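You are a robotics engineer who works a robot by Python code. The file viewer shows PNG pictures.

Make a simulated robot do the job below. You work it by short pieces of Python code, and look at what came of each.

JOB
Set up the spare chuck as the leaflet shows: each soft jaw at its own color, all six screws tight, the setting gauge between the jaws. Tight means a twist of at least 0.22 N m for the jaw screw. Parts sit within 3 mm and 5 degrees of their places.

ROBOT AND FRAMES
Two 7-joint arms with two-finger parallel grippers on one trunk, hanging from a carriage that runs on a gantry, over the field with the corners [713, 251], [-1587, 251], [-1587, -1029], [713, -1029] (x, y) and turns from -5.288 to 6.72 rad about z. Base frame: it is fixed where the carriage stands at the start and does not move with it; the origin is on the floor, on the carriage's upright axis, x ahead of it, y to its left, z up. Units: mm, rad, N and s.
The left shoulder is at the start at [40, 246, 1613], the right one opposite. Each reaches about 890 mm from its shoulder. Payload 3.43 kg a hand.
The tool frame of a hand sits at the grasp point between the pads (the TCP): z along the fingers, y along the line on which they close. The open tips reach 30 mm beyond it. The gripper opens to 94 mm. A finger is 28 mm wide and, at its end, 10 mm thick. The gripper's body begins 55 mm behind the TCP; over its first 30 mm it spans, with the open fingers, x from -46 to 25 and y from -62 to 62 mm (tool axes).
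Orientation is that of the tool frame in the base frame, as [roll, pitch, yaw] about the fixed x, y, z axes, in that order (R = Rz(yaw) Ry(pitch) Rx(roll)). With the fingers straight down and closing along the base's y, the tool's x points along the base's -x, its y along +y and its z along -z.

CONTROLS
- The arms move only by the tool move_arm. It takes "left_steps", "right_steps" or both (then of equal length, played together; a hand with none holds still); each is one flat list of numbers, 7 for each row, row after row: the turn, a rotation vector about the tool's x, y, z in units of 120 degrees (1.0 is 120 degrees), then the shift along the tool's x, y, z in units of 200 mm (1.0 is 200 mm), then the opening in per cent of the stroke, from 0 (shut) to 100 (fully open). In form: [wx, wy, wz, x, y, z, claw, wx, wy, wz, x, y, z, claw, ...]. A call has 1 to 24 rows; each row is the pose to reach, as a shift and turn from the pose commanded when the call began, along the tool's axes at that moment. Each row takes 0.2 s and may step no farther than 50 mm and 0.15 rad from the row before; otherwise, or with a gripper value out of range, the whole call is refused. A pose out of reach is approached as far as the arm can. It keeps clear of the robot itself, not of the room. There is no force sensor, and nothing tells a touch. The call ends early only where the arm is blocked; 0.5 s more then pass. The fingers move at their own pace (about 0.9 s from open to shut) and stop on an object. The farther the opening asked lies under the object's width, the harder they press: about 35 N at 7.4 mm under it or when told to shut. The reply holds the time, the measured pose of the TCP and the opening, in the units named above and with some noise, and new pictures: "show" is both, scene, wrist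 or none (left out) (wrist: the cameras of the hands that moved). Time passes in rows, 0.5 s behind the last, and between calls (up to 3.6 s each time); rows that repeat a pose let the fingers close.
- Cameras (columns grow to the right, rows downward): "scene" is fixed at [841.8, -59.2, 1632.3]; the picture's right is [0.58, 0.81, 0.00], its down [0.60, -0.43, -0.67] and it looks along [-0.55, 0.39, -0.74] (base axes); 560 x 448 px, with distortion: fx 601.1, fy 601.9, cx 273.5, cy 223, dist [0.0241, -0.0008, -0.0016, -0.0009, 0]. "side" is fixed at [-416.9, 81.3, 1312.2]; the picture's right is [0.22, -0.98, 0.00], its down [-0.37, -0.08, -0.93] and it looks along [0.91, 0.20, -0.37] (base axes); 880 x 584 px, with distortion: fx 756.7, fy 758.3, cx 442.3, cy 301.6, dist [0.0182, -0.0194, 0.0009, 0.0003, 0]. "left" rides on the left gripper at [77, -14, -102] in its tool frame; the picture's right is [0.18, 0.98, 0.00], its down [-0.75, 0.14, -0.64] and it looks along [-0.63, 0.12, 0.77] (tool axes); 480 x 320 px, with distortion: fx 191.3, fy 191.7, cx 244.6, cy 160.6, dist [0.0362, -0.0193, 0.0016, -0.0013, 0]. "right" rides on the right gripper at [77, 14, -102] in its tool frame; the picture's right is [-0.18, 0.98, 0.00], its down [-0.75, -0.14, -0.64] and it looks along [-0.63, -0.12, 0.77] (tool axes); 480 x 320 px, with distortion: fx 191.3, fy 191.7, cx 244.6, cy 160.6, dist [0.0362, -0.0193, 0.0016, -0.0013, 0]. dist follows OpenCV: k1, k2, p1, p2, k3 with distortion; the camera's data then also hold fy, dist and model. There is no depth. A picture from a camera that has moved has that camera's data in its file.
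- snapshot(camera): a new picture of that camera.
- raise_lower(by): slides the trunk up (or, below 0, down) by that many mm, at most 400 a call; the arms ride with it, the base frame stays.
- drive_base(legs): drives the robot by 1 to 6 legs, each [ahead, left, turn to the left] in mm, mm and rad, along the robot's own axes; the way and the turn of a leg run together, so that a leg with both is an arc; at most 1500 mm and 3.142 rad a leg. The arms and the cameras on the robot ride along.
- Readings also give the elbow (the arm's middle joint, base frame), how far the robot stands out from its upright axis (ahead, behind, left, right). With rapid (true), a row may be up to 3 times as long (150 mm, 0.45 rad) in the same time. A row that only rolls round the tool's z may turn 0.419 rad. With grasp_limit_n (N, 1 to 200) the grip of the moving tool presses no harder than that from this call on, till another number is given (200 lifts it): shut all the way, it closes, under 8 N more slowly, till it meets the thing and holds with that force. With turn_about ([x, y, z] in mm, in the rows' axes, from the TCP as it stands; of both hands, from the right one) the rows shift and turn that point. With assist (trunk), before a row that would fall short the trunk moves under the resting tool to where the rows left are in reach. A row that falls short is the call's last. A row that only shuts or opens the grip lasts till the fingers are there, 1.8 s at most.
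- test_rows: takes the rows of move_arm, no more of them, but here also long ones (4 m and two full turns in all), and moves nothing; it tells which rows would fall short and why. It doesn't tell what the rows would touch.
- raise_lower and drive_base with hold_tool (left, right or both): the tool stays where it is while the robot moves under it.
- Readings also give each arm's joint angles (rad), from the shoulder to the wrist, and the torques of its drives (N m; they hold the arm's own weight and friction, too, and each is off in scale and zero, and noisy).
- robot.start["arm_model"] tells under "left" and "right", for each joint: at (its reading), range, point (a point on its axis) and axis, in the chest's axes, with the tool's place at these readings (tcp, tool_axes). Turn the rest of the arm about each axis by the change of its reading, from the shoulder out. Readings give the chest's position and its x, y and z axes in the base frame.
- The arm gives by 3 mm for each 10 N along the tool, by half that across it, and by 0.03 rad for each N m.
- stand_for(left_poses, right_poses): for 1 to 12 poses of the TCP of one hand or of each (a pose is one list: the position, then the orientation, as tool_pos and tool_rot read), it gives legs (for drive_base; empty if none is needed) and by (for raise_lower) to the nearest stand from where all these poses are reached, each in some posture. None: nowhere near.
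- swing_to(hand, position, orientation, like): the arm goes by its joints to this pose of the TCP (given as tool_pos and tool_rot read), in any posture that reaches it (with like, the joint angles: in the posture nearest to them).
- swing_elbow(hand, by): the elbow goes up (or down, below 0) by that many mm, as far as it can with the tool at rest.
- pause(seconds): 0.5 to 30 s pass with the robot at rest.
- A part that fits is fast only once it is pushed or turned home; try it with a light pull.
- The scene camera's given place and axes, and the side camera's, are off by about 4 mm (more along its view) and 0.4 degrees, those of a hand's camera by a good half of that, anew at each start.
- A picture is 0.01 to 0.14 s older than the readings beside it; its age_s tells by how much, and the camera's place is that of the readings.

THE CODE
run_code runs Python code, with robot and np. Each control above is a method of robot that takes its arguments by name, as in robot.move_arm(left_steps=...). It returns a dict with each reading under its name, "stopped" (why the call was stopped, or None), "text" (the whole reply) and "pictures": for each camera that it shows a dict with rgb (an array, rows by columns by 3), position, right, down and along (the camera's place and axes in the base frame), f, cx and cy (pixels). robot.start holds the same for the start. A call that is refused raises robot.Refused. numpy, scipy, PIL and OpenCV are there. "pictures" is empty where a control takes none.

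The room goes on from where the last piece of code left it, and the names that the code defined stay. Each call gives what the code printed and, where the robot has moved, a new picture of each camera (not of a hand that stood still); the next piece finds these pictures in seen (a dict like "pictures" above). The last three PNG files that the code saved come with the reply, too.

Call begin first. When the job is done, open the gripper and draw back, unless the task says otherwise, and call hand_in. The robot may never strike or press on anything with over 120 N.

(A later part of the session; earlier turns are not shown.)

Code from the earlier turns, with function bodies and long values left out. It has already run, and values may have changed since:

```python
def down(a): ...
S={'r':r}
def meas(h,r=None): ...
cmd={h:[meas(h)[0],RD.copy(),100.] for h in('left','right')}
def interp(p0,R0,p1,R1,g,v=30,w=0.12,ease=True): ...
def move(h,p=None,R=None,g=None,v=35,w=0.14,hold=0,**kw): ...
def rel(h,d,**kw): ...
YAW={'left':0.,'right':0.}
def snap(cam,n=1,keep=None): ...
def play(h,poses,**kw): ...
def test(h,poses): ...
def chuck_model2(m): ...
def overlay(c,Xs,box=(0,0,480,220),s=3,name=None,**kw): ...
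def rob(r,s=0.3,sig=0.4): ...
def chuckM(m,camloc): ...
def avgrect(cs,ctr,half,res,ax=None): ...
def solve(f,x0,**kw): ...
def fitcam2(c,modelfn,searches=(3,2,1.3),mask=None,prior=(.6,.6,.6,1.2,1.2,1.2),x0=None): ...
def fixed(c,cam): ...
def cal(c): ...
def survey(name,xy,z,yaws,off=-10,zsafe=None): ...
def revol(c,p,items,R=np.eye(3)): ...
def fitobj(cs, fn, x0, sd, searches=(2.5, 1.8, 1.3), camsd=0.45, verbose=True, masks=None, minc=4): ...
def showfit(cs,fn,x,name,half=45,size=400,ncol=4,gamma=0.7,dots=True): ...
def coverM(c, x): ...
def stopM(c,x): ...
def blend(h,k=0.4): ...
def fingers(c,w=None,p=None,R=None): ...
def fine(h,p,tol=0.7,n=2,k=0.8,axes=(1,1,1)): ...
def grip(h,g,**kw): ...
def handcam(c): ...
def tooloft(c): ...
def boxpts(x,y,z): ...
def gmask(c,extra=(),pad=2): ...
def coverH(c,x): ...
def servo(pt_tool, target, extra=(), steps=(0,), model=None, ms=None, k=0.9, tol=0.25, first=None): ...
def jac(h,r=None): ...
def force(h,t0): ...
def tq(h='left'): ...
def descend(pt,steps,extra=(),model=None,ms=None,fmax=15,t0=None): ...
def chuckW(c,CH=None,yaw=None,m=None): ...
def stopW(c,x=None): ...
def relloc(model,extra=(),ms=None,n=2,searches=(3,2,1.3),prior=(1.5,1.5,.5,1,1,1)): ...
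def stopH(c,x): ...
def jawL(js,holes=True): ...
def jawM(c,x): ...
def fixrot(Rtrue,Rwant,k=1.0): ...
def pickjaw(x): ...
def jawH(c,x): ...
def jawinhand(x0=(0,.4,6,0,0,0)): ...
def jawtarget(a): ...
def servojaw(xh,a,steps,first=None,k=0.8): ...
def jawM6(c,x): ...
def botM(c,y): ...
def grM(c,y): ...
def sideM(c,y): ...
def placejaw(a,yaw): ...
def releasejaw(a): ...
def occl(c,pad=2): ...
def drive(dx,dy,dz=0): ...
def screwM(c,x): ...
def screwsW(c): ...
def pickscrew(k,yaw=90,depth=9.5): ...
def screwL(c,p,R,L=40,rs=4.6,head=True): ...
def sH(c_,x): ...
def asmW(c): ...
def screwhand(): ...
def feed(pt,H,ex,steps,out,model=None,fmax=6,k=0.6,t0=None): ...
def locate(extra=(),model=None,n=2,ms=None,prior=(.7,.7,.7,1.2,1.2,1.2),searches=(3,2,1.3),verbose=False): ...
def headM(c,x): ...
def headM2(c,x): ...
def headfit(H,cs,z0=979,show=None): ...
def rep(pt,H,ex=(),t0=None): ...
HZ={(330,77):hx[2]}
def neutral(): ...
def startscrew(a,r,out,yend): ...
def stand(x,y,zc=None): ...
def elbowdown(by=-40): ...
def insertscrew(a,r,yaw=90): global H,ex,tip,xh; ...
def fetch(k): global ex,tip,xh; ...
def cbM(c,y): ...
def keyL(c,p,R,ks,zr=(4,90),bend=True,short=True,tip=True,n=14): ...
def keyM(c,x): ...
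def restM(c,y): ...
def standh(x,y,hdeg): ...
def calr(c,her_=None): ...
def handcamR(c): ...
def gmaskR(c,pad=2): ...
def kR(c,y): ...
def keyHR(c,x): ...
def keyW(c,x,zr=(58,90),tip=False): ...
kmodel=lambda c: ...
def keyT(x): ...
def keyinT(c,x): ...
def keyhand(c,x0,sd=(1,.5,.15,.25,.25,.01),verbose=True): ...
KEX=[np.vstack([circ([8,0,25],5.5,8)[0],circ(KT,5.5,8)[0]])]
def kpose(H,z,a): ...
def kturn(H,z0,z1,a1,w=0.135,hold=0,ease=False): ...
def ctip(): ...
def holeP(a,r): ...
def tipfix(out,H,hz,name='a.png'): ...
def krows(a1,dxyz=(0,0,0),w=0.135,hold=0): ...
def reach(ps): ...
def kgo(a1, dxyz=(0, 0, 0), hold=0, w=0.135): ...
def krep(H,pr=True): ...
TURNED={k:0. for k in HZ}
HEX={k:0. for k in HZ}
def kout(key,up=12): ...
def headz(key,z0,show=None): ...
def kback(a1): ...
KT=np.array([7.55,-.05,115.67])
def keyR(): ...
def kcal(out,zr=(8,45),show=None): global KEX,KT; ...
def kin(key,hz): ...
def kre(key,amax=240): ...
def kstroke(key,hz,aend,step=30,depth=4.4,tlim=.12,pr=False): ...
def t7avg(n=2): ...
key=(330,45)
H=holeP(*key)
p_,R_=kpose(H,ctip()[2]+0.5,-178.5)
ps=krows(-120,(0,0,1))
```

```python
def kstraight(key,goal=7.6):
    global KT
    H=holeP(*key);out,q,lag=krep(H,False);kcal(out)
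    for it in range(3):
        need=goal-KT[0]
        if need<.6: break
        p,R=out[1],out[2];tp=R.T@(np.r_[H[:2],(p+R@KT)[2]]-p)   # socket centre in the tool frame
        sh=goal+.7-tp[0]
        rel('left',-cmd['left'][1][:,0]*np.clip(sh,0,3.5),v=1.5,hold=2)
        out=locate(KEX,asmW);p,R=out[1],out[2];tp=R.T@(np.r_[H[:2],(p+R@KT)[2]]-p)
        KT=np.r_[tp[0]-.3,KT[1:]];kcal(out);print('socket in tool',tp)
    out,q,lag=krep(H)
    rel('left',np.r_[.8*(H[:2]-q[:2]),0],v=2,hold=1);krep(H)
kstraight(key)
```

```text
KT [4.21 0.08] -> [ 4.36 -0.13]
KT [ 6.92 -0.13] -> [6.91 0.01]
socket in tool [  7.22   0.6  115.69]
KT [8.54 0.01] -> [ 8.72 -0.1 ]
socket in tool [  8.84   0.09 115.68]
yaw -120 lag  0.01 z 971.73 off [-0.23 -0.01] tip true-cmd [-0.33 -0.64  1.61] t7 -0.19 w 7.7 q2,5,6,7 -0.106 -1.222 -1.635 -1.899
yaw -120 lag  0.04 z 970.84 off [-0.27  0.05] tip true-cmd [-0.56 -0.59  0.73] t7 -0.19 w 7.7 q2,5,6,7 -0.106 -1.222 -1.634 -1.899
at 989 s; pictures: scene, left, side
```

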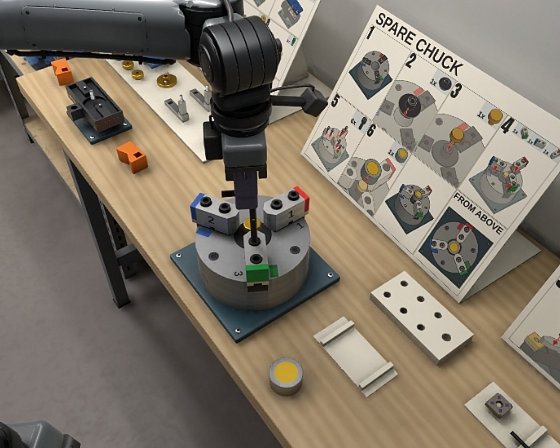

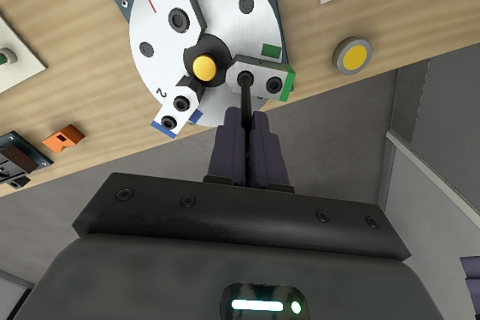

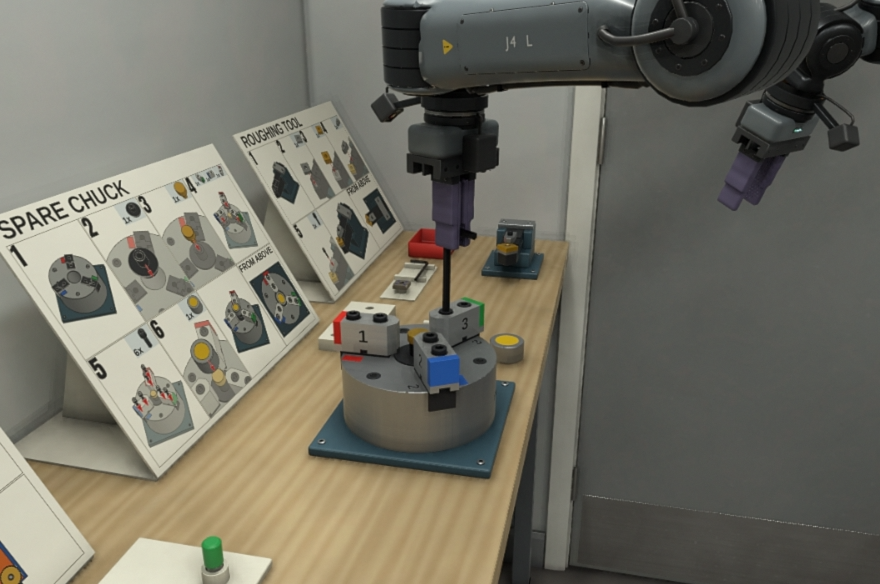

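```python
kre(key);why=kstroke(key,HZ[key],-60,step=lambda z:30 if z>974.6 else 15)
print(why)
```

```text
KT [ 8.72 -0.1 ] -> [ 9.13 -0.12]
in: -1.8/0.0(-0.6,0.1) -0.9/0.3(-0.6,0.0) -0.1/0.6(0.1,0.2) 1.7/0.0(0.1,0.2) 2.9/0.0(0.2,0.1) 3.9/0.2(0.3,0.2) tries 0
t7 [-0.18, -0.17, -0.11, -0.11, -0.18, -0.14, -0.14, -0.16, -0.17, -0.15, -0.18, -0.15]
max off 0.8 depth 3.5..5.3 last lag 0.17
(330, 45) end turned 300 total 1080.0 head 974.28 yaw -60.0
end
at 1019 s; pictures: scene, left, side
```

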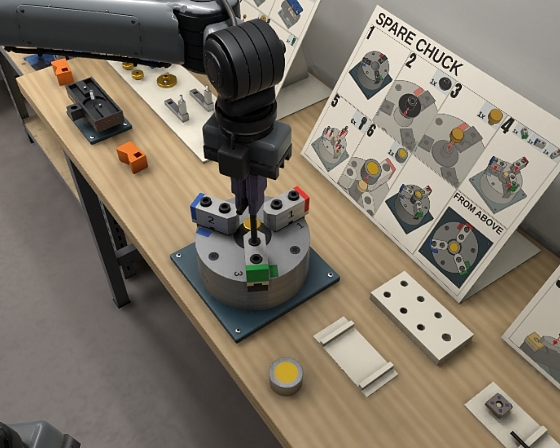

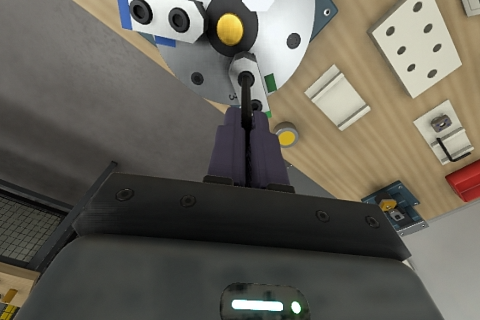

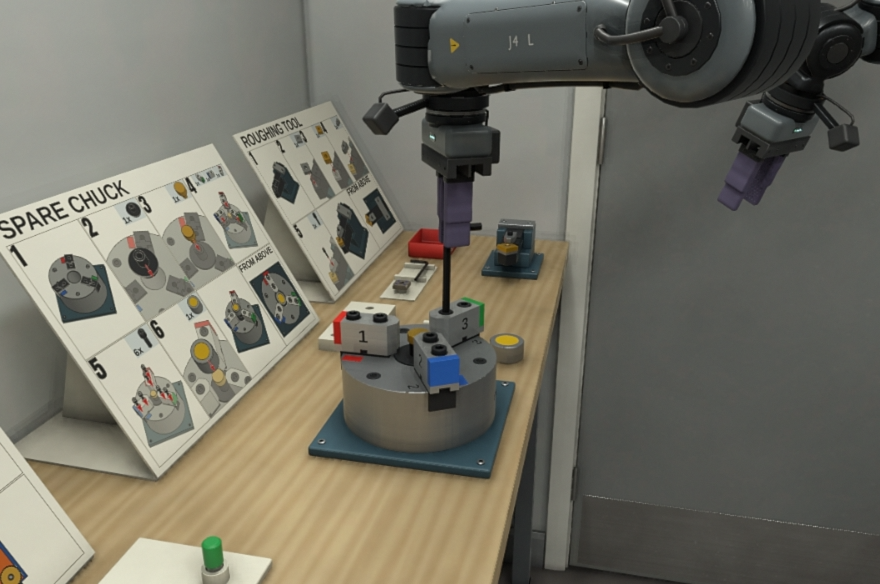

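```python
TIGHT={(330,77):(1184,-.54)}
def kfinal(key,goal=-.53,depth=4.4,amin=-150):
    H=holeP(*key);out,q,lag=krep(H,False);bias=q-ctip();log=[];m=t7avg(1).mean();m0=m;res='?'
    for i in range(60):
        d=10 if m>-.24 else 6 if m>-.4 else 4
        if YAW['left']-d<amin: res='range';break
        zt=HZ[key]-d/240-depth;bias=.6*bias+.4*(q-ctip());k=.25 if m>-.3 else .1
        corr=np.r_[np.clip(k*(H[:2]-q[:2]),-.25,.25),np.clip(zt-bias[2]-ctip()[2],-.3,.3)]
        if not kgo(YAW['left']-d,corr,hold=1): res='reach';break
        HZ[key]-=d/240;TURNED[key]+=d
        m=t7avg(1 if m>-.4 else 3).mean();out,q,lag=krep(H,False)
        log.append('%d:%.2f/%.2f/w%.1f/o%.1f/d%.1f'%(TURNED[key],m,lag,S['r']['left_gripper_width'],np.linalg.norm(q[:2]-H[:2]),HZ[key]-q[2]))
        if m<goal: res='tight';break
        if S['r']['left_gripper_width']>8.9 or np.linalg.norm(q[:2]-H[:2])>3.5: res='grip';break
    print('rest t7 %.2f'%m0,' '.join(log));print(key,res,'head %.2f'%HZ[key],'yaw',YAW['left'])
    if res=='tight': TIGHT[key]=(TURNED[key],m)
    return res
def kunload(key):
    for i in range(7):
        kgo(YAW['left']+1.2,hold=1)
        m=t7avg(1).mean()
        if m>-.21: break
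    print('unloaded after',i+1,'t7 %.2f'%m,'w',S['r']['left_gripper_width'])
kre(key,amax=120);res=kfinal(key)
```

```text
KT [ 9.13 -0.12] -> [9.46 0.14]
in: -1.0/0.0(0.0,-0.1) -0.4/0.5(0.2,-0.3) 1.9/-0.6(0.2,-0.2) 2.9/-0.3(0.3,-0.2) 3.0/0.7(0.3,-0.2) 4.4/0.6(0.2,-0.3) tries 0
rest t7 -0.14 1090:-0.17/0.02/w7.7/o0.3/d4.8 1100:-0.10/-0.09/w7.7/o0.3/d4.8 1110:-0.17/-0.08/w7.7/o0.3/d4.7 1120:-0.18/0.05/w7.7/o0.2/d4.9 1130:-0.15/0.03/w7.7/o0.2/d4.5 1140:-0.11/0.32/w7.7/o0.2/d4.3 1150:-0.17/0.09/w7.7/o0.2/d4.5 1160:-0.21/0.15/w7.7/o0.2/d4.4 1170:-0.27/-0.06/w7.7/o0.4/d4.4 1176:-0.24/0.13/w7.7/o0.3/d4.6 1182:-0.30/0.19/w7.7/o0.2/d4.2 1188:-0.34/0.05/w7.7/o0.4/d4.0 1194:-0.36/0.13/w7.8/o0.6/d4.1 1200:-0.42/0.30/w7.8/o0.6/d4.0 1204:-0.43/0.28/w8.1/o0.6/d4.0 1208:-0.45/0.26/w8.2/o0.4/d4.2 1212:-0.45/0.35/w8.0/o0.6/d4.1 1216:-0.50/0.38/w8.1/o0.8/d4.0 1220:-0.55/0.56/w8.5/o0.6/d4.1
(330, 45) tight head 973.69 yaw -20.0
at 1059 s; pictures: scene, left, side
```

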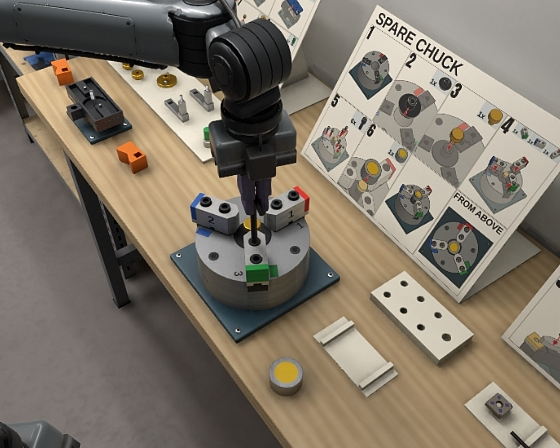

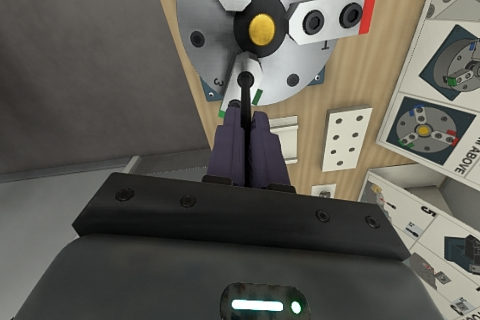

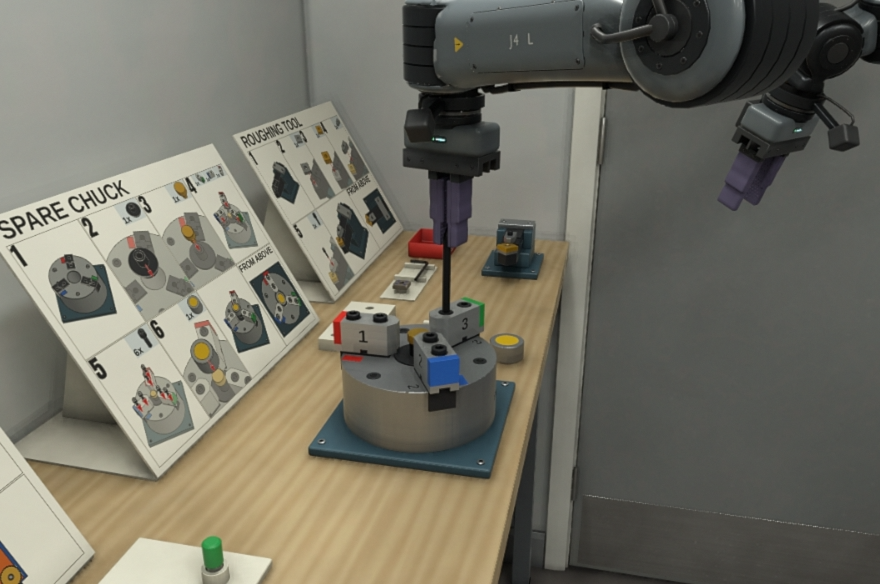

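```python
kunload(key);out=kout(key);kcal(out)
move('left',*kpose(H,1010,YAW['left']),v=8)
print(kback(120))
stand(260,-10)
cmd['left'][1]=down(YAW['left'])
key=(90,77);H=holeP(*key)
move('left',*kpose(H,1005,YAW['left']),v=15)
move('left',*kpose(H,990,YAW['left']),v=8)
print(kback(240),YAW)
out,q,lag=krep(H)
```

```text
unloaded after 4 t7 -0.21 w 7.7
KT [9.46 0.14] -> [ 9.58 -0.29]
True
[257.7, -8.9, 0.852] [259.2, -9.9, 1626.6] [-780.0, 1.0]
True {'left': np.float64(240.0), 'right': np.float64(49.94270422048692)}
yaw  240 lag  0.03 z 990.09 off [ 0.21 -1.09] tip true-cmd [ 0.21 -1.09  0.09] t7 -0.11 w 7.7 q2,5,6,7 0.265 1.04 -1.712 2.939
at 1079 s; pictures: scene, right, left, side
```

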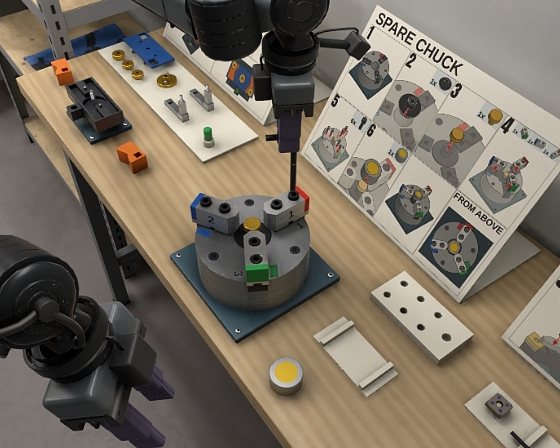

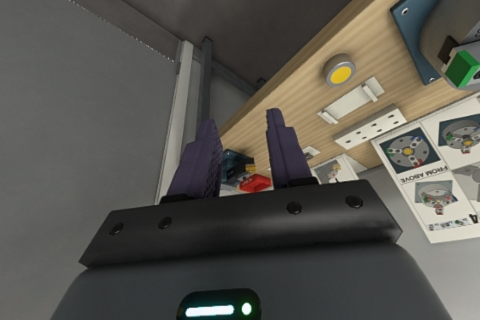

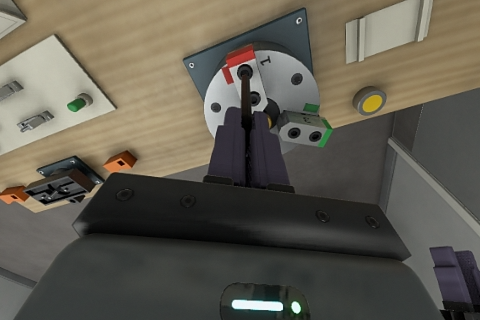

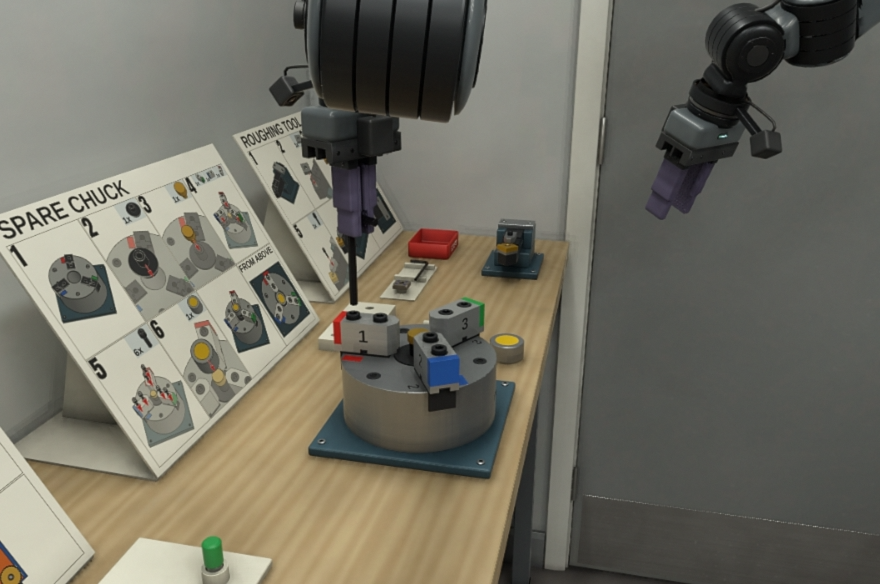

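```python
kin(key,HZ[key]);why=kstroke(key,HZ[key],-120)
```

```text
KT [ 9.58 -0.29] -> [ 8.65 -0.02]
in: -1.6/0.0(-0.2,-0.5) -0.7/0.2(0.2,0.5) 1.3/-0.5(-0.3,-0.2) 2.6/-0.6(-0.0,-0.2) 3.5/-0.4(0.1,-0.2) 4.7/-0.3(0.1,-0.2) tries 0
t7 [-0.2, -0.12, -0.18, -0.16, -0.14, -0.11, -0.19, -0.18, -0.2, -0.14, -0.1, -0.16]
max off 1.2 depth 3.9..5.0 last lag -0.21
(90, 77) end turned 360 total 360.0 head 977.33 yaw -120.0
at 1099 s; pictures: scene, left, side
```

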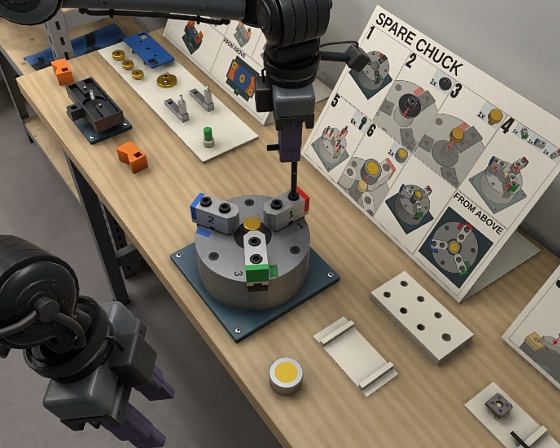

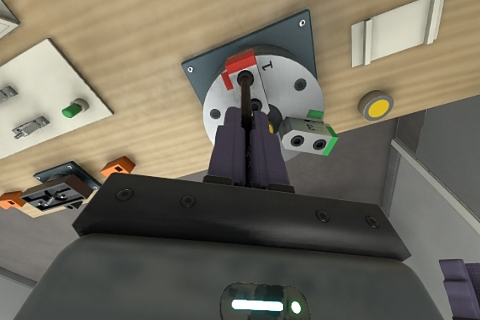

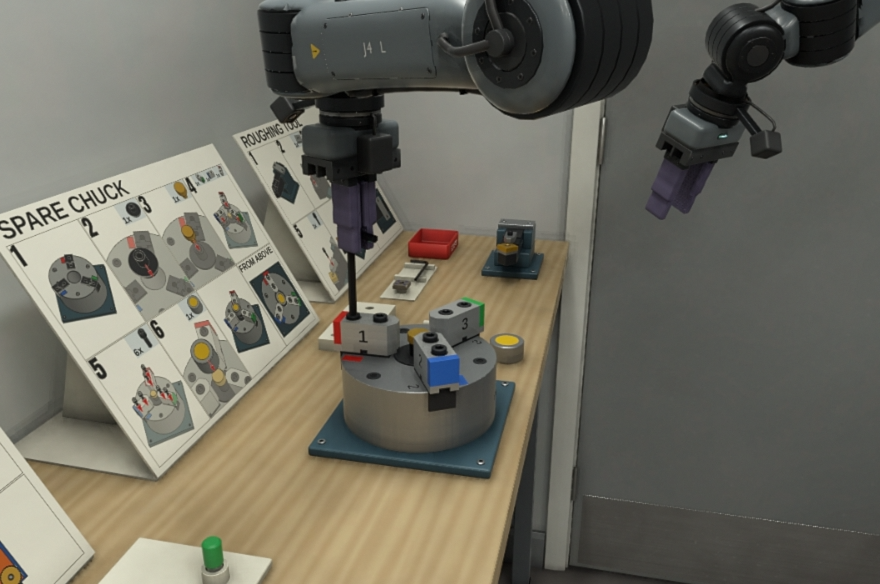

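```python
for i in range(2):
    kre(key);why=kstroke(key,HZ[key],-120,step=lambda z:30 if z>974.6 else 15)
    if why!='end': break
```

```text
KT [ 8.65 -0.02] -> [8.95 0.02]
in: -2.7/0.0(-0.2,-0.1) -0.6/-0.9(-0.5,0.2) -0.0/-0.2(-0.0,0.1) 1.9/-1.0(-0.2,0.0) 2.7/-0.5(-0.0,0.1) 4.1/-0.8(-0.2,-0.0) tries 0
t7 [-0.18, -0.19, -0.15, -0.19, -0.11, -0.18, -0.2, -0.11, -0.12, -0.13, -0.16, -0.18]
max off 0.9 depth 4.0..4.9 last lag -0.02
(90, 77) end turned 360 total 720.0 head 975.83 yaw -120.0
KT [8.95 0.02] -> [9.34 0.12]
in: -1.2/0.0(-0.0,-0.1) -0.4/0.4(0.6,-0.2) 0.8/0.4(0.8,-0.1) 1.6/0.8(0.7,-0.0) 2.6/1.0(0.6,-0.1) 3.9/0.9(0.5,-0.0) tries 0
t7 [-0.15, -0.19, -0.16, -0.18, -0.18, -0.17, -0.11, -0.11, -0.19, -0.19, -0.18, -0.17, -0.16, -0.11]
max off 1.1 depth 3.8..5.2 last lag -0.06
(90, 77) end turned 360 total 1080.0 head 974.33 yaw -120.0
at 1165 s; pictures: scene, side
```

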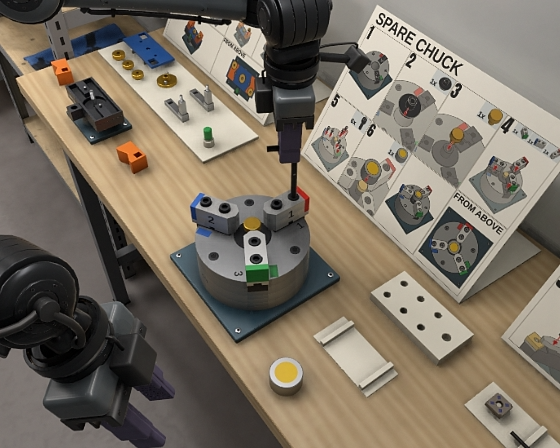

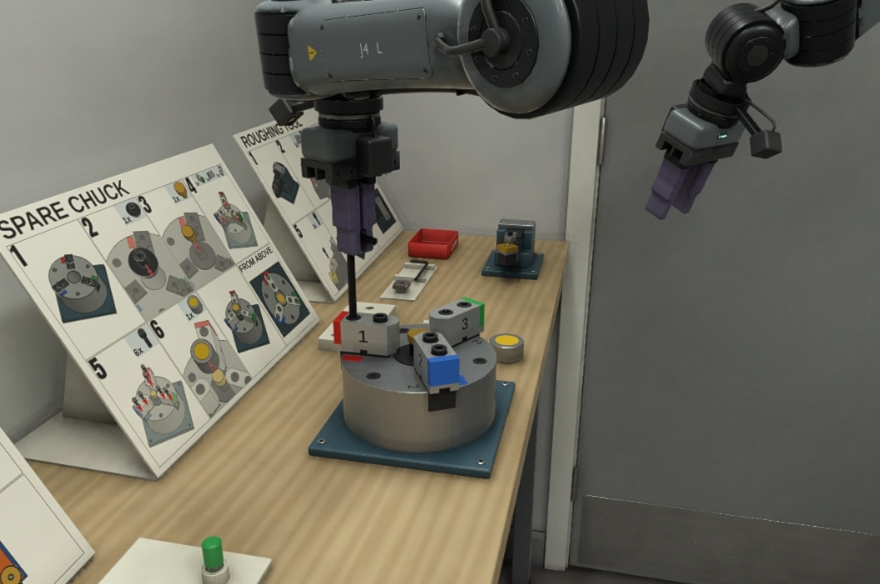

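```python
kre(key,amax=120);res=kfinal(key)
```

```text
KT [9.34 0.12] -> [10.16  0.26]
in: -1.2/0.0(-0.1,-0.2) 0.3/-0.3(0.6,0.1) 0.6/0.5(0.4,0.1) 2.7/-0.3(-0.3,0.0) 3.2/0.3(-0.2,0.1) 4.2/0.5(-0.3,0.0) tries 0
  locate: true-meas [ 1.13 -0.83  0.49] [-0.33 -0.6  -1.6 ] n 134 res 0.20
  locate: true-meas [ 0.84 -0.46  2.01] [-0.64 -0.99 -2.08] n 174 res 0.21
  locate: true-meas [ 1.59 -0.37  1.2 ] [-0.33 -1.09 -1.13] n 185 res 0.21
rest t7 -0.14 1090:-0.15/0.32/w7.7/o0.1/d4.7 1100:-0.14/-0.12/w7.7/o0.3/d5.2 1110:-0.16/0.26/w7.7/o0.2/d5.1 1120:-0.16/0.34/w7.7/o0.1/d4.7 1130:-0.12/-0.11/w7.7/o0.2/d4.6 1140:-0.20/0.16/w7.7/o0.9/d4.3 1150:-0.17/0.01/w7.7/o0.8/d4.8 1160:-0.28/0.34/w7.7/o0.9/d4.6 1166:-0.29/0.24/w7.7/o1.0/d4.1 1172:-0.31/0.19/w7.8/o0.7/d4.2 1178:-0.33/0.06/w7.8/o0.6/d4.4 1184:-0.34/0.11/w7.8/o1.0/d4.2 1190:-0.43/0.17/w7.7/o0.8/d3.9 1194:-0.40/0.13/w7.7/o0.8/d3.9 1198:-0.40/0.15/w8.0/o1.2/d4.1 1202:-0.44/0.03/w7.6/o0.6/d4.0 1206:-0.49/0.17/w7.7/o0.8/d3.9 1210:-0.51/0.08/w8.3/o0.8/d4.2 1214:-0.49/-0.01/w8.0/o1.2/d4.0 1218:-0.52/0.28/w8.1/o1.3/d3.4 1222:-0.55/0.22/w8.7/o1.2/d3.8
(90, 77) tight head 973.73 yaw -22.0
at 1212 s; pictures: scene, left, side
```

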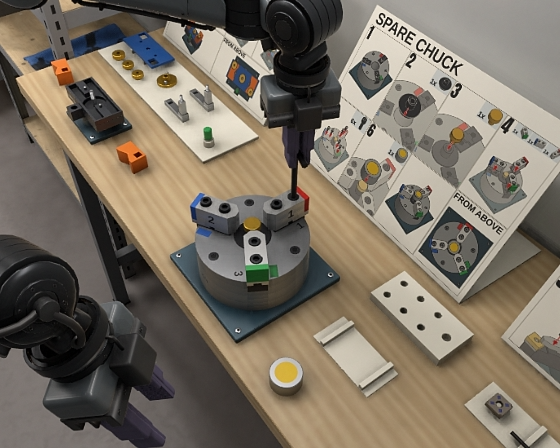

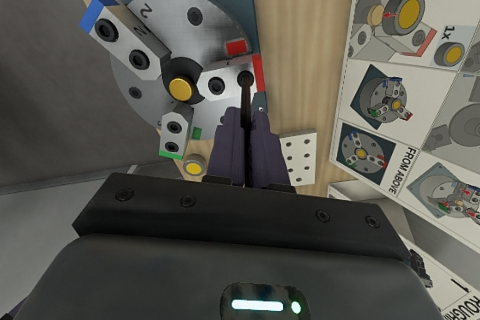

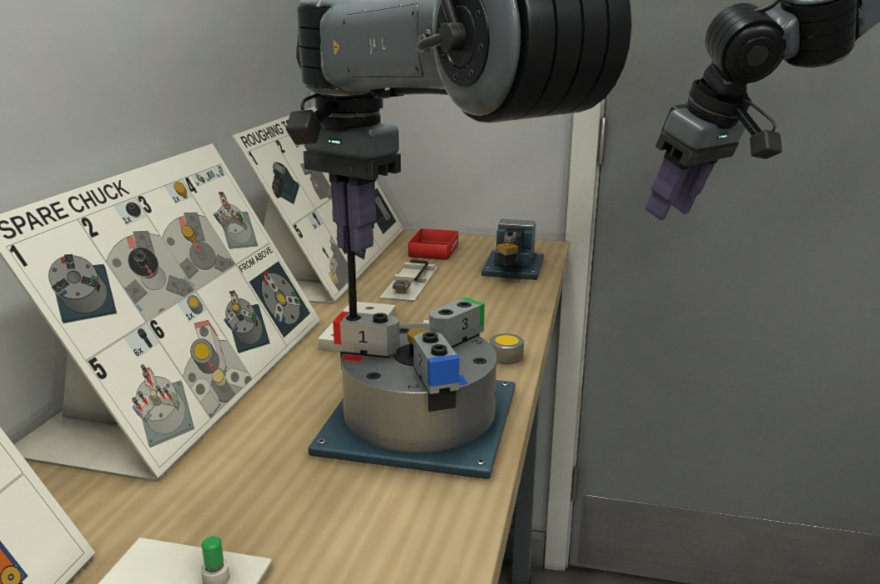

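```python
def kstraight(key,goal=7.6,tol=.9):
    global KT
    H=holeP(*key);out,q,lag=krep(H,False);kcal(out);moved=False
    for it in range(3):
        need=goal-KT[0]
        if abs(need)<tol: break
        moved=True
        p,R=out[1],out[2];tp=R.T@(np.r_[H[:2],(p+R@KT)[2]]-p)
        sh=goal+.2*np.sign(need)-tp[0]
        rel('left',-cmd['left'][1][:,0]*np.clip(sh,-3,3),v=1.5,hold=2)
        out=locate(KEX,asmW);p,R=out[1],out[2];tp=R.T@(np.r_[H[:2],(p+R@KT)[2]]-p)
        KT=np.r_[tp[0]-.2*np.sign(need),KT[1:]];kcal(out)
    if moved:
        out,q,lag=krep(H,False)
        rel('left',np.r_[.7*(H[:2]-q[:2]),0],v=2,hold=1);krep(H)
kunload(key);kstraight(key);out=kout(key);kcal(out)
move('left',*kpose(H,990,YAW['left']),v=6)
key=(90,45);H=holeP(*key)
move('left',*kpose(H,990,YAW['left']),v=12)
print(kback(240),YAW)
kin(key,HZ[key]);why=kstroke(key,HZ[key],-120)
```

```text
unloaded after 5 t7 -0.15 w 7.6
KT [10.16  0.26] -> [ 9.69 -0.26]
KT [ 8.6  -0.26] -> [ 8.09 -0.39]
yaw  -16 lag -0.51 z 969.52 off [0.01 0.11] tip true-cmd [-0.64 -0.6   1.49] t7 -0.13 w 7.6 q2,5,6,7 0.012 -0.447 -1.611 -0.586
KT [ 8.09 -0.39] -> [7.89 0.11]
True {'left': np.float64(240.0), 'right': np.float64(49.94270422048692)}
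KT [7.89 0.11] -> [ 8.13 -0.04]
  locate: true-meas [-0.4  -0.01  1.07] [-0.79  0.87 -1.41] n 162 res 0.21
  locate: true-meas [ 0.41 -0.39 -0.02] [-0.69  0.41 -0.84] n 163 res 0.20
  locate: true-meas [0.6  0.16 0.29] [-0.31  0.59 -0.46] n 160 res 0.20
in: -1.8/0.0(-0.2,1.0) -0.8/0.2(-1.0,-0.1) 1.0/-0.4(-0.3,0.3) 2.2/-0.4(-0.0,0.1) 3.6/-0.6(0.1,0.1) 4.6/-0.4(0.2,0.1) tries 0
  locate: true-meas [-0.04 -0.25  1.45] [-0.82 -0.18 -1.2 ] n 177 res 0.20
  locate: true-meas [-0.84 -1.16 -0.59] [-0.18  0.52 -1.23] n 156 res 0.22
  locate: true-meas [ 0.07 -0.3  -0.49] [ 0.23  0.14 -0.72] n 172 res 0.22
t7 [-0.17, -0.11, -0.11, -0.19, -0.18, -0.16, -0.18, -0.19, -0.17, -0.17, -0.13, -0.16]
max off 0.8 depth 3.5..4.9 last lag 0.20
(90, 45) end turned 360 total 360.0 head 977.38 yaw -120.0
at 1251 s; pictures: scene, left, side
```

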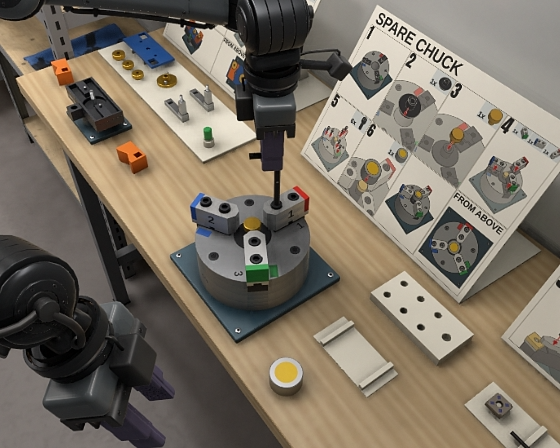

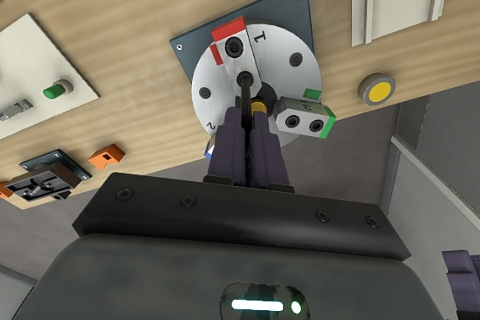

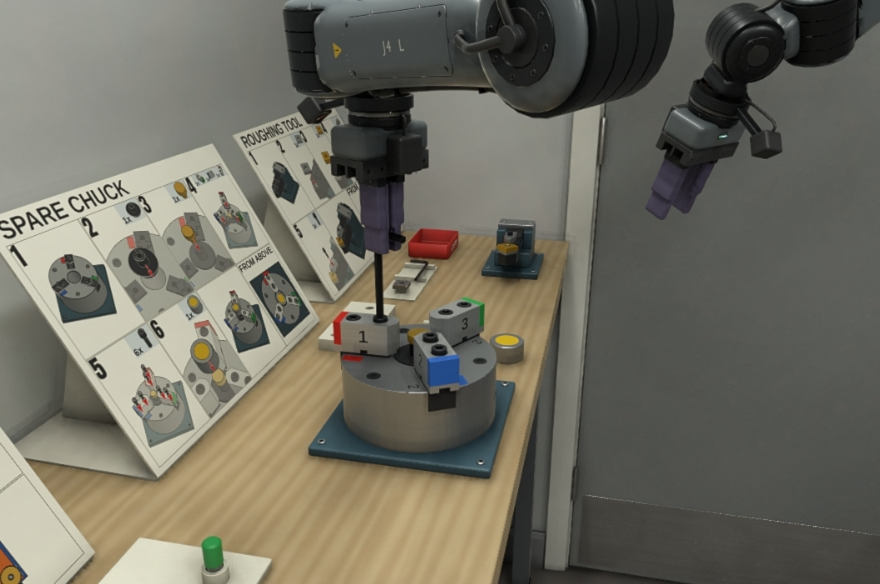

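```python
_loc=locate
def locate(extra=(),model=None,n=2,ms=None,prior=(.7,.7,.7,1.2,1.2,1.2),searches=(3,2,1.3),verbose=False):
    c=cal(snap('left',n));mk=gmask(c,extra)
    if ms is not None: mk=mk|ms(c)
    c2,x,nn,e=fitcam2(c,model or chuckW,searches,mask=mk,prior=prior)
    p,R=tooloft(c2)
    if verbose or e>0.26 or nn<35 or np.abs(p-c['tp']).max()>2.5: print('  locate: true-meas',p-c['tp'],x[3:],'n',nn,'res %.2f'%e)
    return c2,p,R
for i in range(2):
    kre(key);why=kstroke(key,HZ[key],-120,step=lambda z:30 if z>974.6 else 15)
    if why!='end': break
```

```text
KT [ 8.13 -0.04] -> [ 7.89 -0.09]
in: -1.4/0.0(0.2,0.5) -0.9/0.6(0.3,0.5) -0.7/1.7(0.2,0.3) 0.4/0.0(-0.6,-0.3) 0.5/1.2(-0.6,-0.3) 2.9/-0.1(-0.6,-0.4) 4.0/0.1(-0.6,-0.5) tries 1
t7 [-0.19, -0.19, -0.18, -0.16, -0.15, -0.12, -0.17, -0.11, -0.15, -0.17, -0.22, -0.14]
max off 1.0 depth 3.5..5.2 last lag 0.08
(90, 45) end turned 360 total 720.0 head 975.88 yaw -120.0
KT [ 7.89 -0.09] -> [ 7.83 -0.07]
in: -1.0/0.0(-0.4,0.4) -0.1/0.3(0.2,-0.2) 1.9/-0.5(-0.4,0.2) 2.7/-0.1(-0.4,0.2) 3.6/0.2(0.1,-0.1) tries 0
t7 [-0.11, -0.17, -0.19, -0.18, -0.2, -0.15, -0.12, -0.19, -0.12, -0.17, -0.16, -0.19, -0.12]
max off 0.7 depth 3.8..5.0 last lag -0.29
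(90, 45) end turned 360 total 1080.0 head 974.38 yaw -120.0
at 1317 s; pictures: scene, left, side
```

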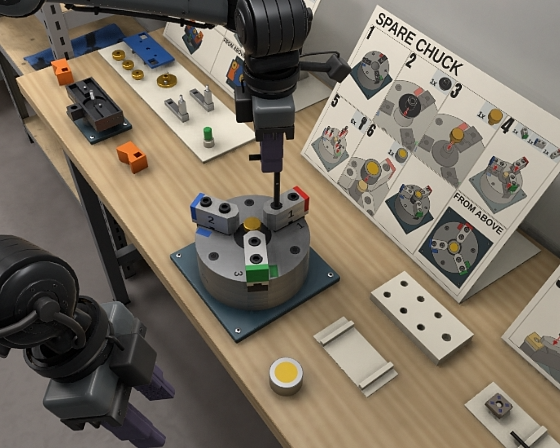

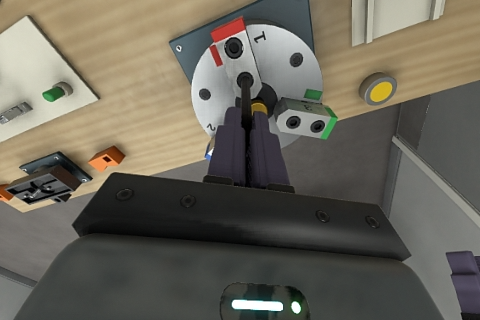

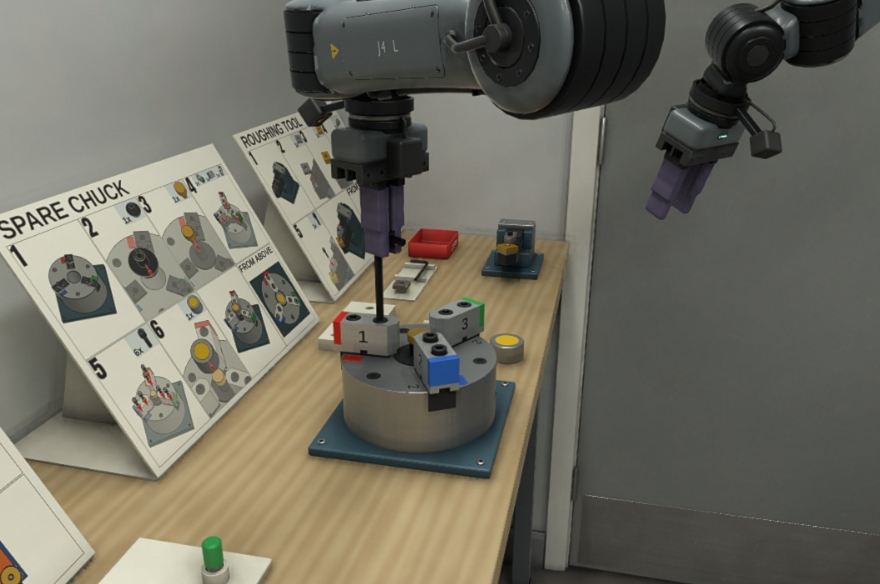

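```python
kre(key,amax=120);res=kfinal(key)
```

```text
KT [ 7.83 -0.07] -> [8.7  0.31]
in: -1.3/0.0(-0.1,-0.1) -0.6/0.4(0.7,-0.6) -0.6/1.7(0.3,-0.6) 0.4/0.2(-0.1,-0.4) 1.4/0.4(-0.1,-0.3) 2.6/0.4(-0.2,-0.2) 4.6/-0.4(-0.2,-0.3) tries 1
rest t7 -0.14 1090:-0.16/0.05/w7.6/o0.3/d4.7 1100:-0.16/-0.03/w7.6/o0.2/d4.5 1110:-0.17/0.32/w7.6/o0.2/d4.6 1120:-0.15/-0.16/w7.6/o0.2/d4.5 1130:-0.14/0.13/w7.6/o0.2/d4.2 1140:-0.15/-0.18/w7.6/o0.2/d4.4 1150:-0.15/-0.08/w7.6/o0.4/d4.1 1160:-0.20/-0.13/w7.6/o0.7/d4.2 1170:-0.18/-0.07/w7.6/o0.7/d3.8 1180:-0.28/-0.06/w7.6/o0.7/d4.0 1186:-0.32/0.10/w7.6/o0.4/d3.8 1192:-0.30/0.02/w7.7/o0.3/d3.8 1198:-0.40/-0.07/w7.7/o0.3/d3.9 1204:-0.45/0.54/w7.7/o0.3/d4.0 1208:-0.46/0.16/w7.8/o0.3/d3.9 1212:-0.49/0.28/w8.3/o0.3/d4.1 1216:-0.51/0.40/w8.4/o0.3/d4.0 1220:-0.52/0.30/w8.3/o0.2/d3.8 1224:-0.55/0.53/w8.4/o0.4/d3.9
(90, 45) tight head 973.78 yaw -24.0
at 1362 s; pictures: scene, left, side
```

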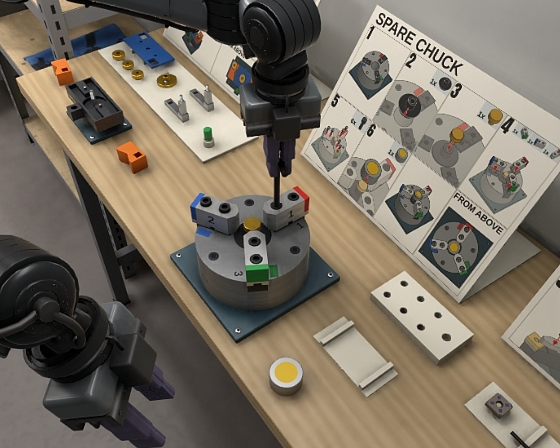

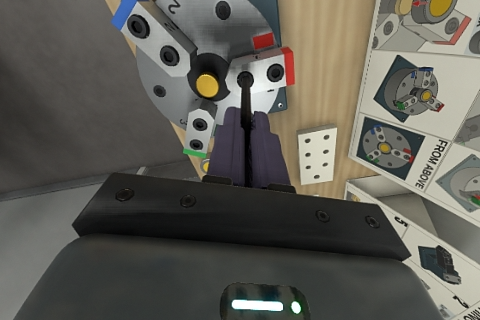

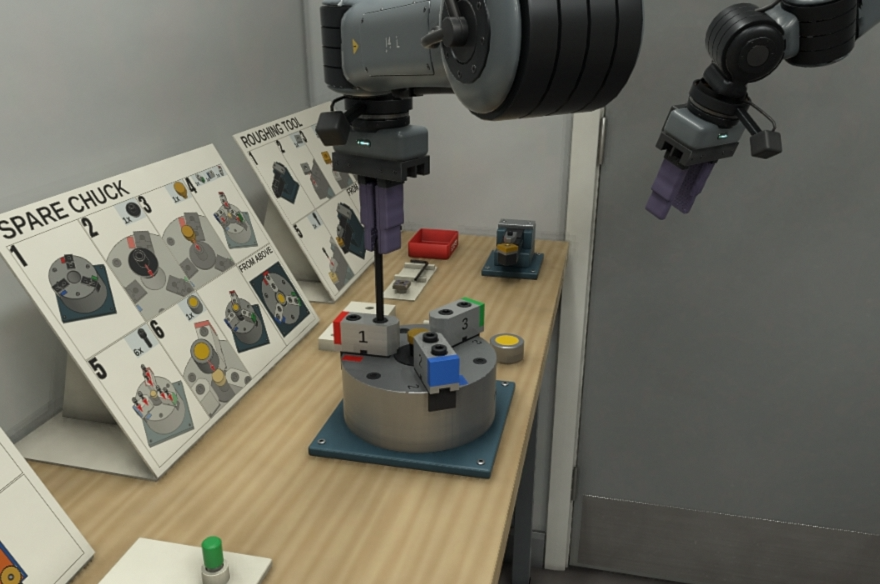

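```python
kunload(key);kstraight(key);out=kout(key);kcal(out)
move('left',*kpose(H,1010,YAW['left']),v=8)
print(kback(120))
stand(205,-100)
cmd['left'][1]=down(YAW['left'])
key=(210,77);H=holeP(*key)
move('left',*kpose(H,1005,YAW['left']),v=15)
move('left',*kpose(H,990,YAW['left']),v=8)
print(kback(240),YAW)
out,q,lag=krep(H)
kin(key,HZ[key]);why=kstroke(key,HZ[key],-120)
```

```text
unloaded after 4 t7 -0.20 w 7.6
KT [8.7  0.31] -> [8.26 0.  ]
KT [8.26 0.  ] -> [8.37 0.17]
True
[206.6, -100.1, 0.854] [204.9, -100.6, 1626.7] [-780.0, 1.0]
True {'left': np.float64(240.0), 'right': np.float64(49.94270422048692)}
yaw  240 lag  0.00 z 989.62 off [-1.35  0.86] tip true-cmd [-1.35  0.86 -0.38] t7 -0.18 w 7.6 q2,5,6,7 0.33 1.147 -1.714 2.943
KT [8.37 0.17] -> [8.84 0.03]
in: -1.8/0.0(-0.0,0.5) -0.2/-0.4(-0.1,-0.9) 0.0/0.6(0.2,0.1) 0.1/1.7(0.3,0.2) 0.2/1.1(1.0,-0.2) 0.1/2.4(1.2,-0.2) 0.2/1.2(-0.6,-0.9) 0.2/2.3(0.1,0.0) 2.2/-0.8(0.2,-0.1) 2.7/-0.1(0.0,-0.1) 4.7/-0.9(-0.1,-0.1) tries 3
t7 [-0.13, -0.16, -0.2, -0.11, -0.2, -0.12, -0.19, -0.13, -0.14, -0.16, -0.18, -0.16]
max off 1.0 depth 2.4..5.5 last lag -0.10
(210, 77) end turned 360 total 360.0 head 977.50 yaw -120.0
at 1413 s; pictures: scene, right, left, side
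```

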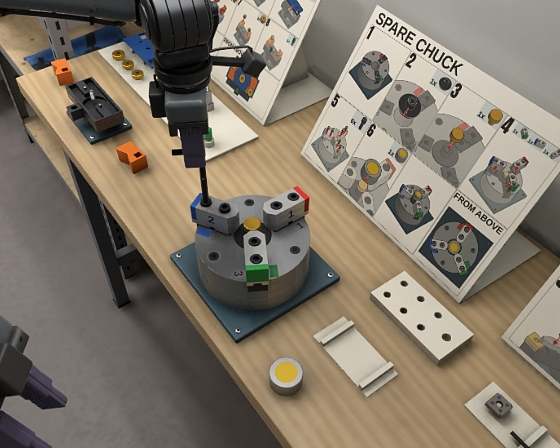

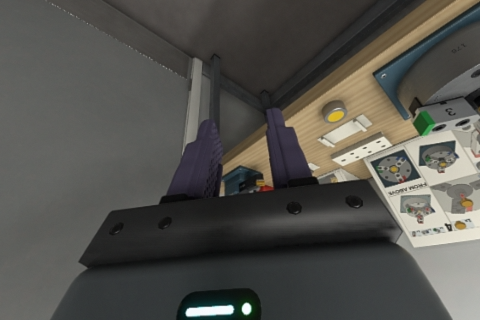

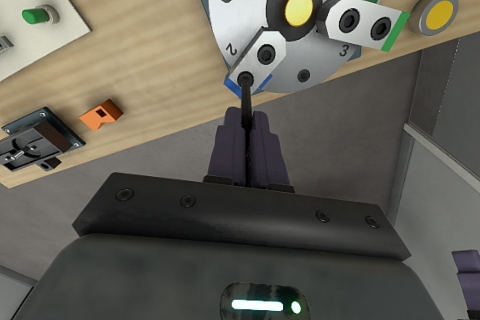

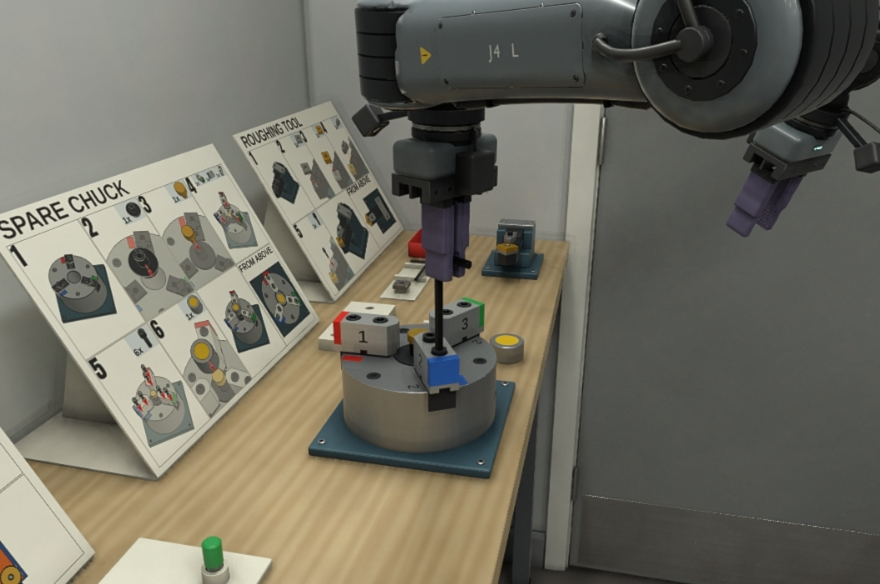

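```python
for i in range(2):
    kre(key);why=kstroke(key,HZ[key],-120,step=lambda z:30 if z>974.7 else 15)
    if why!='end': break
```

```text
KT [8.84 0.03] -> [9.34 0.01]
in: -1.2/0.0(-0.5,0.2) -0.1/0.2(-0.5,0.5) 0.8/0.4(0.1,0.3) 1.3/1.1(-0.2,0.4) 3.5/0.2(-0.2,0.3) 5.3/-0.5(-0.1,0.1) tries 0
t7 [-0.12, -0.16, -0.12, -0.17, -0.14, -0.19, -0.18, -0.17, -0.12, -0.2, -0.19, -0.12]
max off 1.3 depth 2.9..5.4 last lag 0.09
(210, 77) end turned 360 total 720.0 head 976.00 yaw -120.0
KT [9.34 0.01] -> [9.48 0.03]
in: -1.2/0.0(-0.5,-0.1) 0.6/-0.6(-0.0,0.5) 1.0/0.1(0.3,0.3) 2.9/-0.6(0.2,-0.4) 4.0/-0.4(-0.2,-0.6) tries 0
t7 [-0.12, -0.13, -0.11, -0.18, -0.21, -0.1, -0.12, -0.18, -0.17, -0.12, -0.12, -0.18, -0.17]
max off 1.8 depth 3.1..4.9 last lag 0.04
(210, 77) end turned 360 total 1080.0 head 974.50 yaw -120.0
at 1480 s; pictures: scene, side
```

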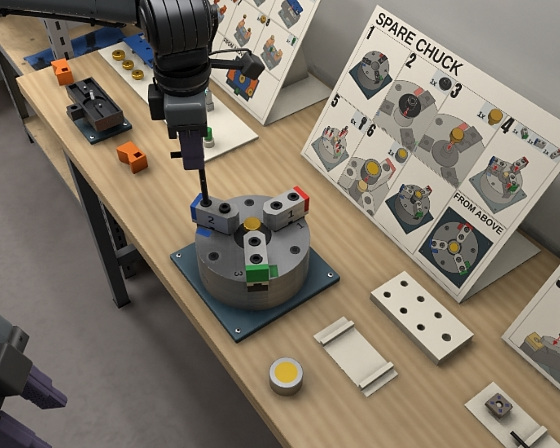

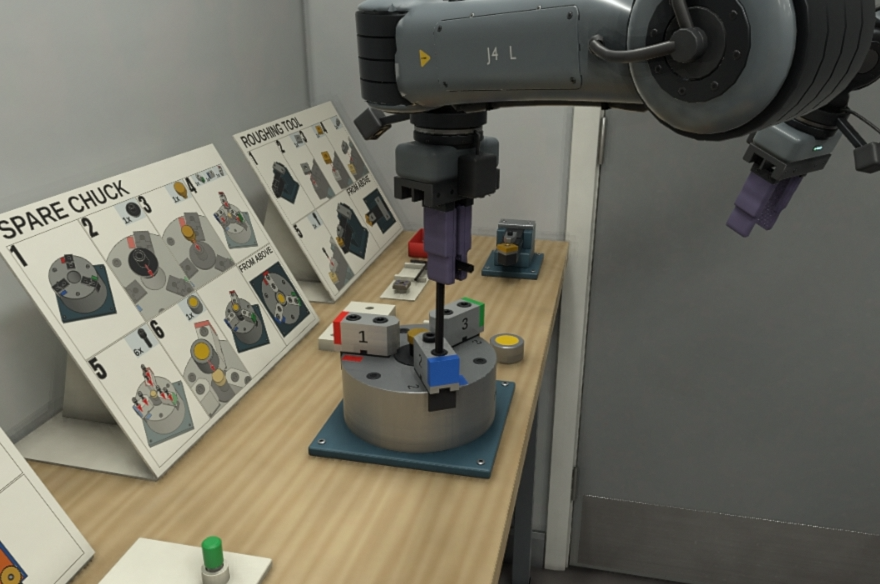

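```python
kstraight(key);kre(key,amax=240);res=kfinal(key)
```

```text
KT [9.48 0.03] -> [10.85 -0.1 ]
KT [ 8.7 -0.1] -> [ 9.15 -0.08]
KT [ 7.35 -0.08] -> [ 7.71 -0.08]
yaw -120 lag  0.08 z 970.09 off [0.21 0.52] tip true-cmd [-2.19 -1.75 -0.27] t7 -0.15 w 7.6 q2,5,6,7 -0.101 -1.197 -1.66 -1.85
KT [ 7.71 -0.08] -> [7.23 0.04]
in: -1.4/0.0(-0.4,0.5) 0.1/-0.4(0.4,0.3) 0.6/0.4(0.1,1.1) 1.6/0.6(0.0,1.1) 3.2/0.2(0.0,0.4) 4.6/0.0(-0.2,-0.6) tries 0
rest t7 -0.16 1090:-0.17/0.06/w7.6/o1.0/d4.4 1100:-0.15/-0.11/w7.6/o0.6/d4.5 1110:-0.15/0.07/w7.6/o0.2/d4.7 1120:-0.16/0.03/w7.6/o0.7/d4.4 1130:-0.16/0.21/w7.6/o0.7/d4.2 1140:-0.19/0.08/w7.6/o0.7/d4.4 1150:-0.22/0.17/w7.6/o0.7/d3.8 1160:-0.24/-0.07/w7.6/o0.9/d3.3 1166:-0.27/0.13/w7.6/o0.7/d3.1 1172:-0.30/-0.00/w7.7/o1.4/d3.4 1178:-0.35/0.01/w7.7/o1.4/d3.2 1184:-0.36/0.35/w7.7/o1.4/d3.8 1190:-0.40/0.43/w7.7/o1.5/d3.8 1196:-0.45/0.17/w7.8/o1.0/d4.3 1200:-0.46/0.28/w7.9/o0.9/d3.9 1204:-0.47/0.38/w7.9/o1.0/d4.0 1208:-0.49/0.32/w8.0/o0.8/d4.1 1212:-0.52/0.37/w7.9/o1.4/d4.5 1216:-0.53/0.39/w8.2/o1.1/d4.5 1220:-0.56/0.35/w8.2/o1.1/d4.6
(210, 77) tight head 973.92 yaw 100.0
at 1531 s; pictures: scene, left, side
```

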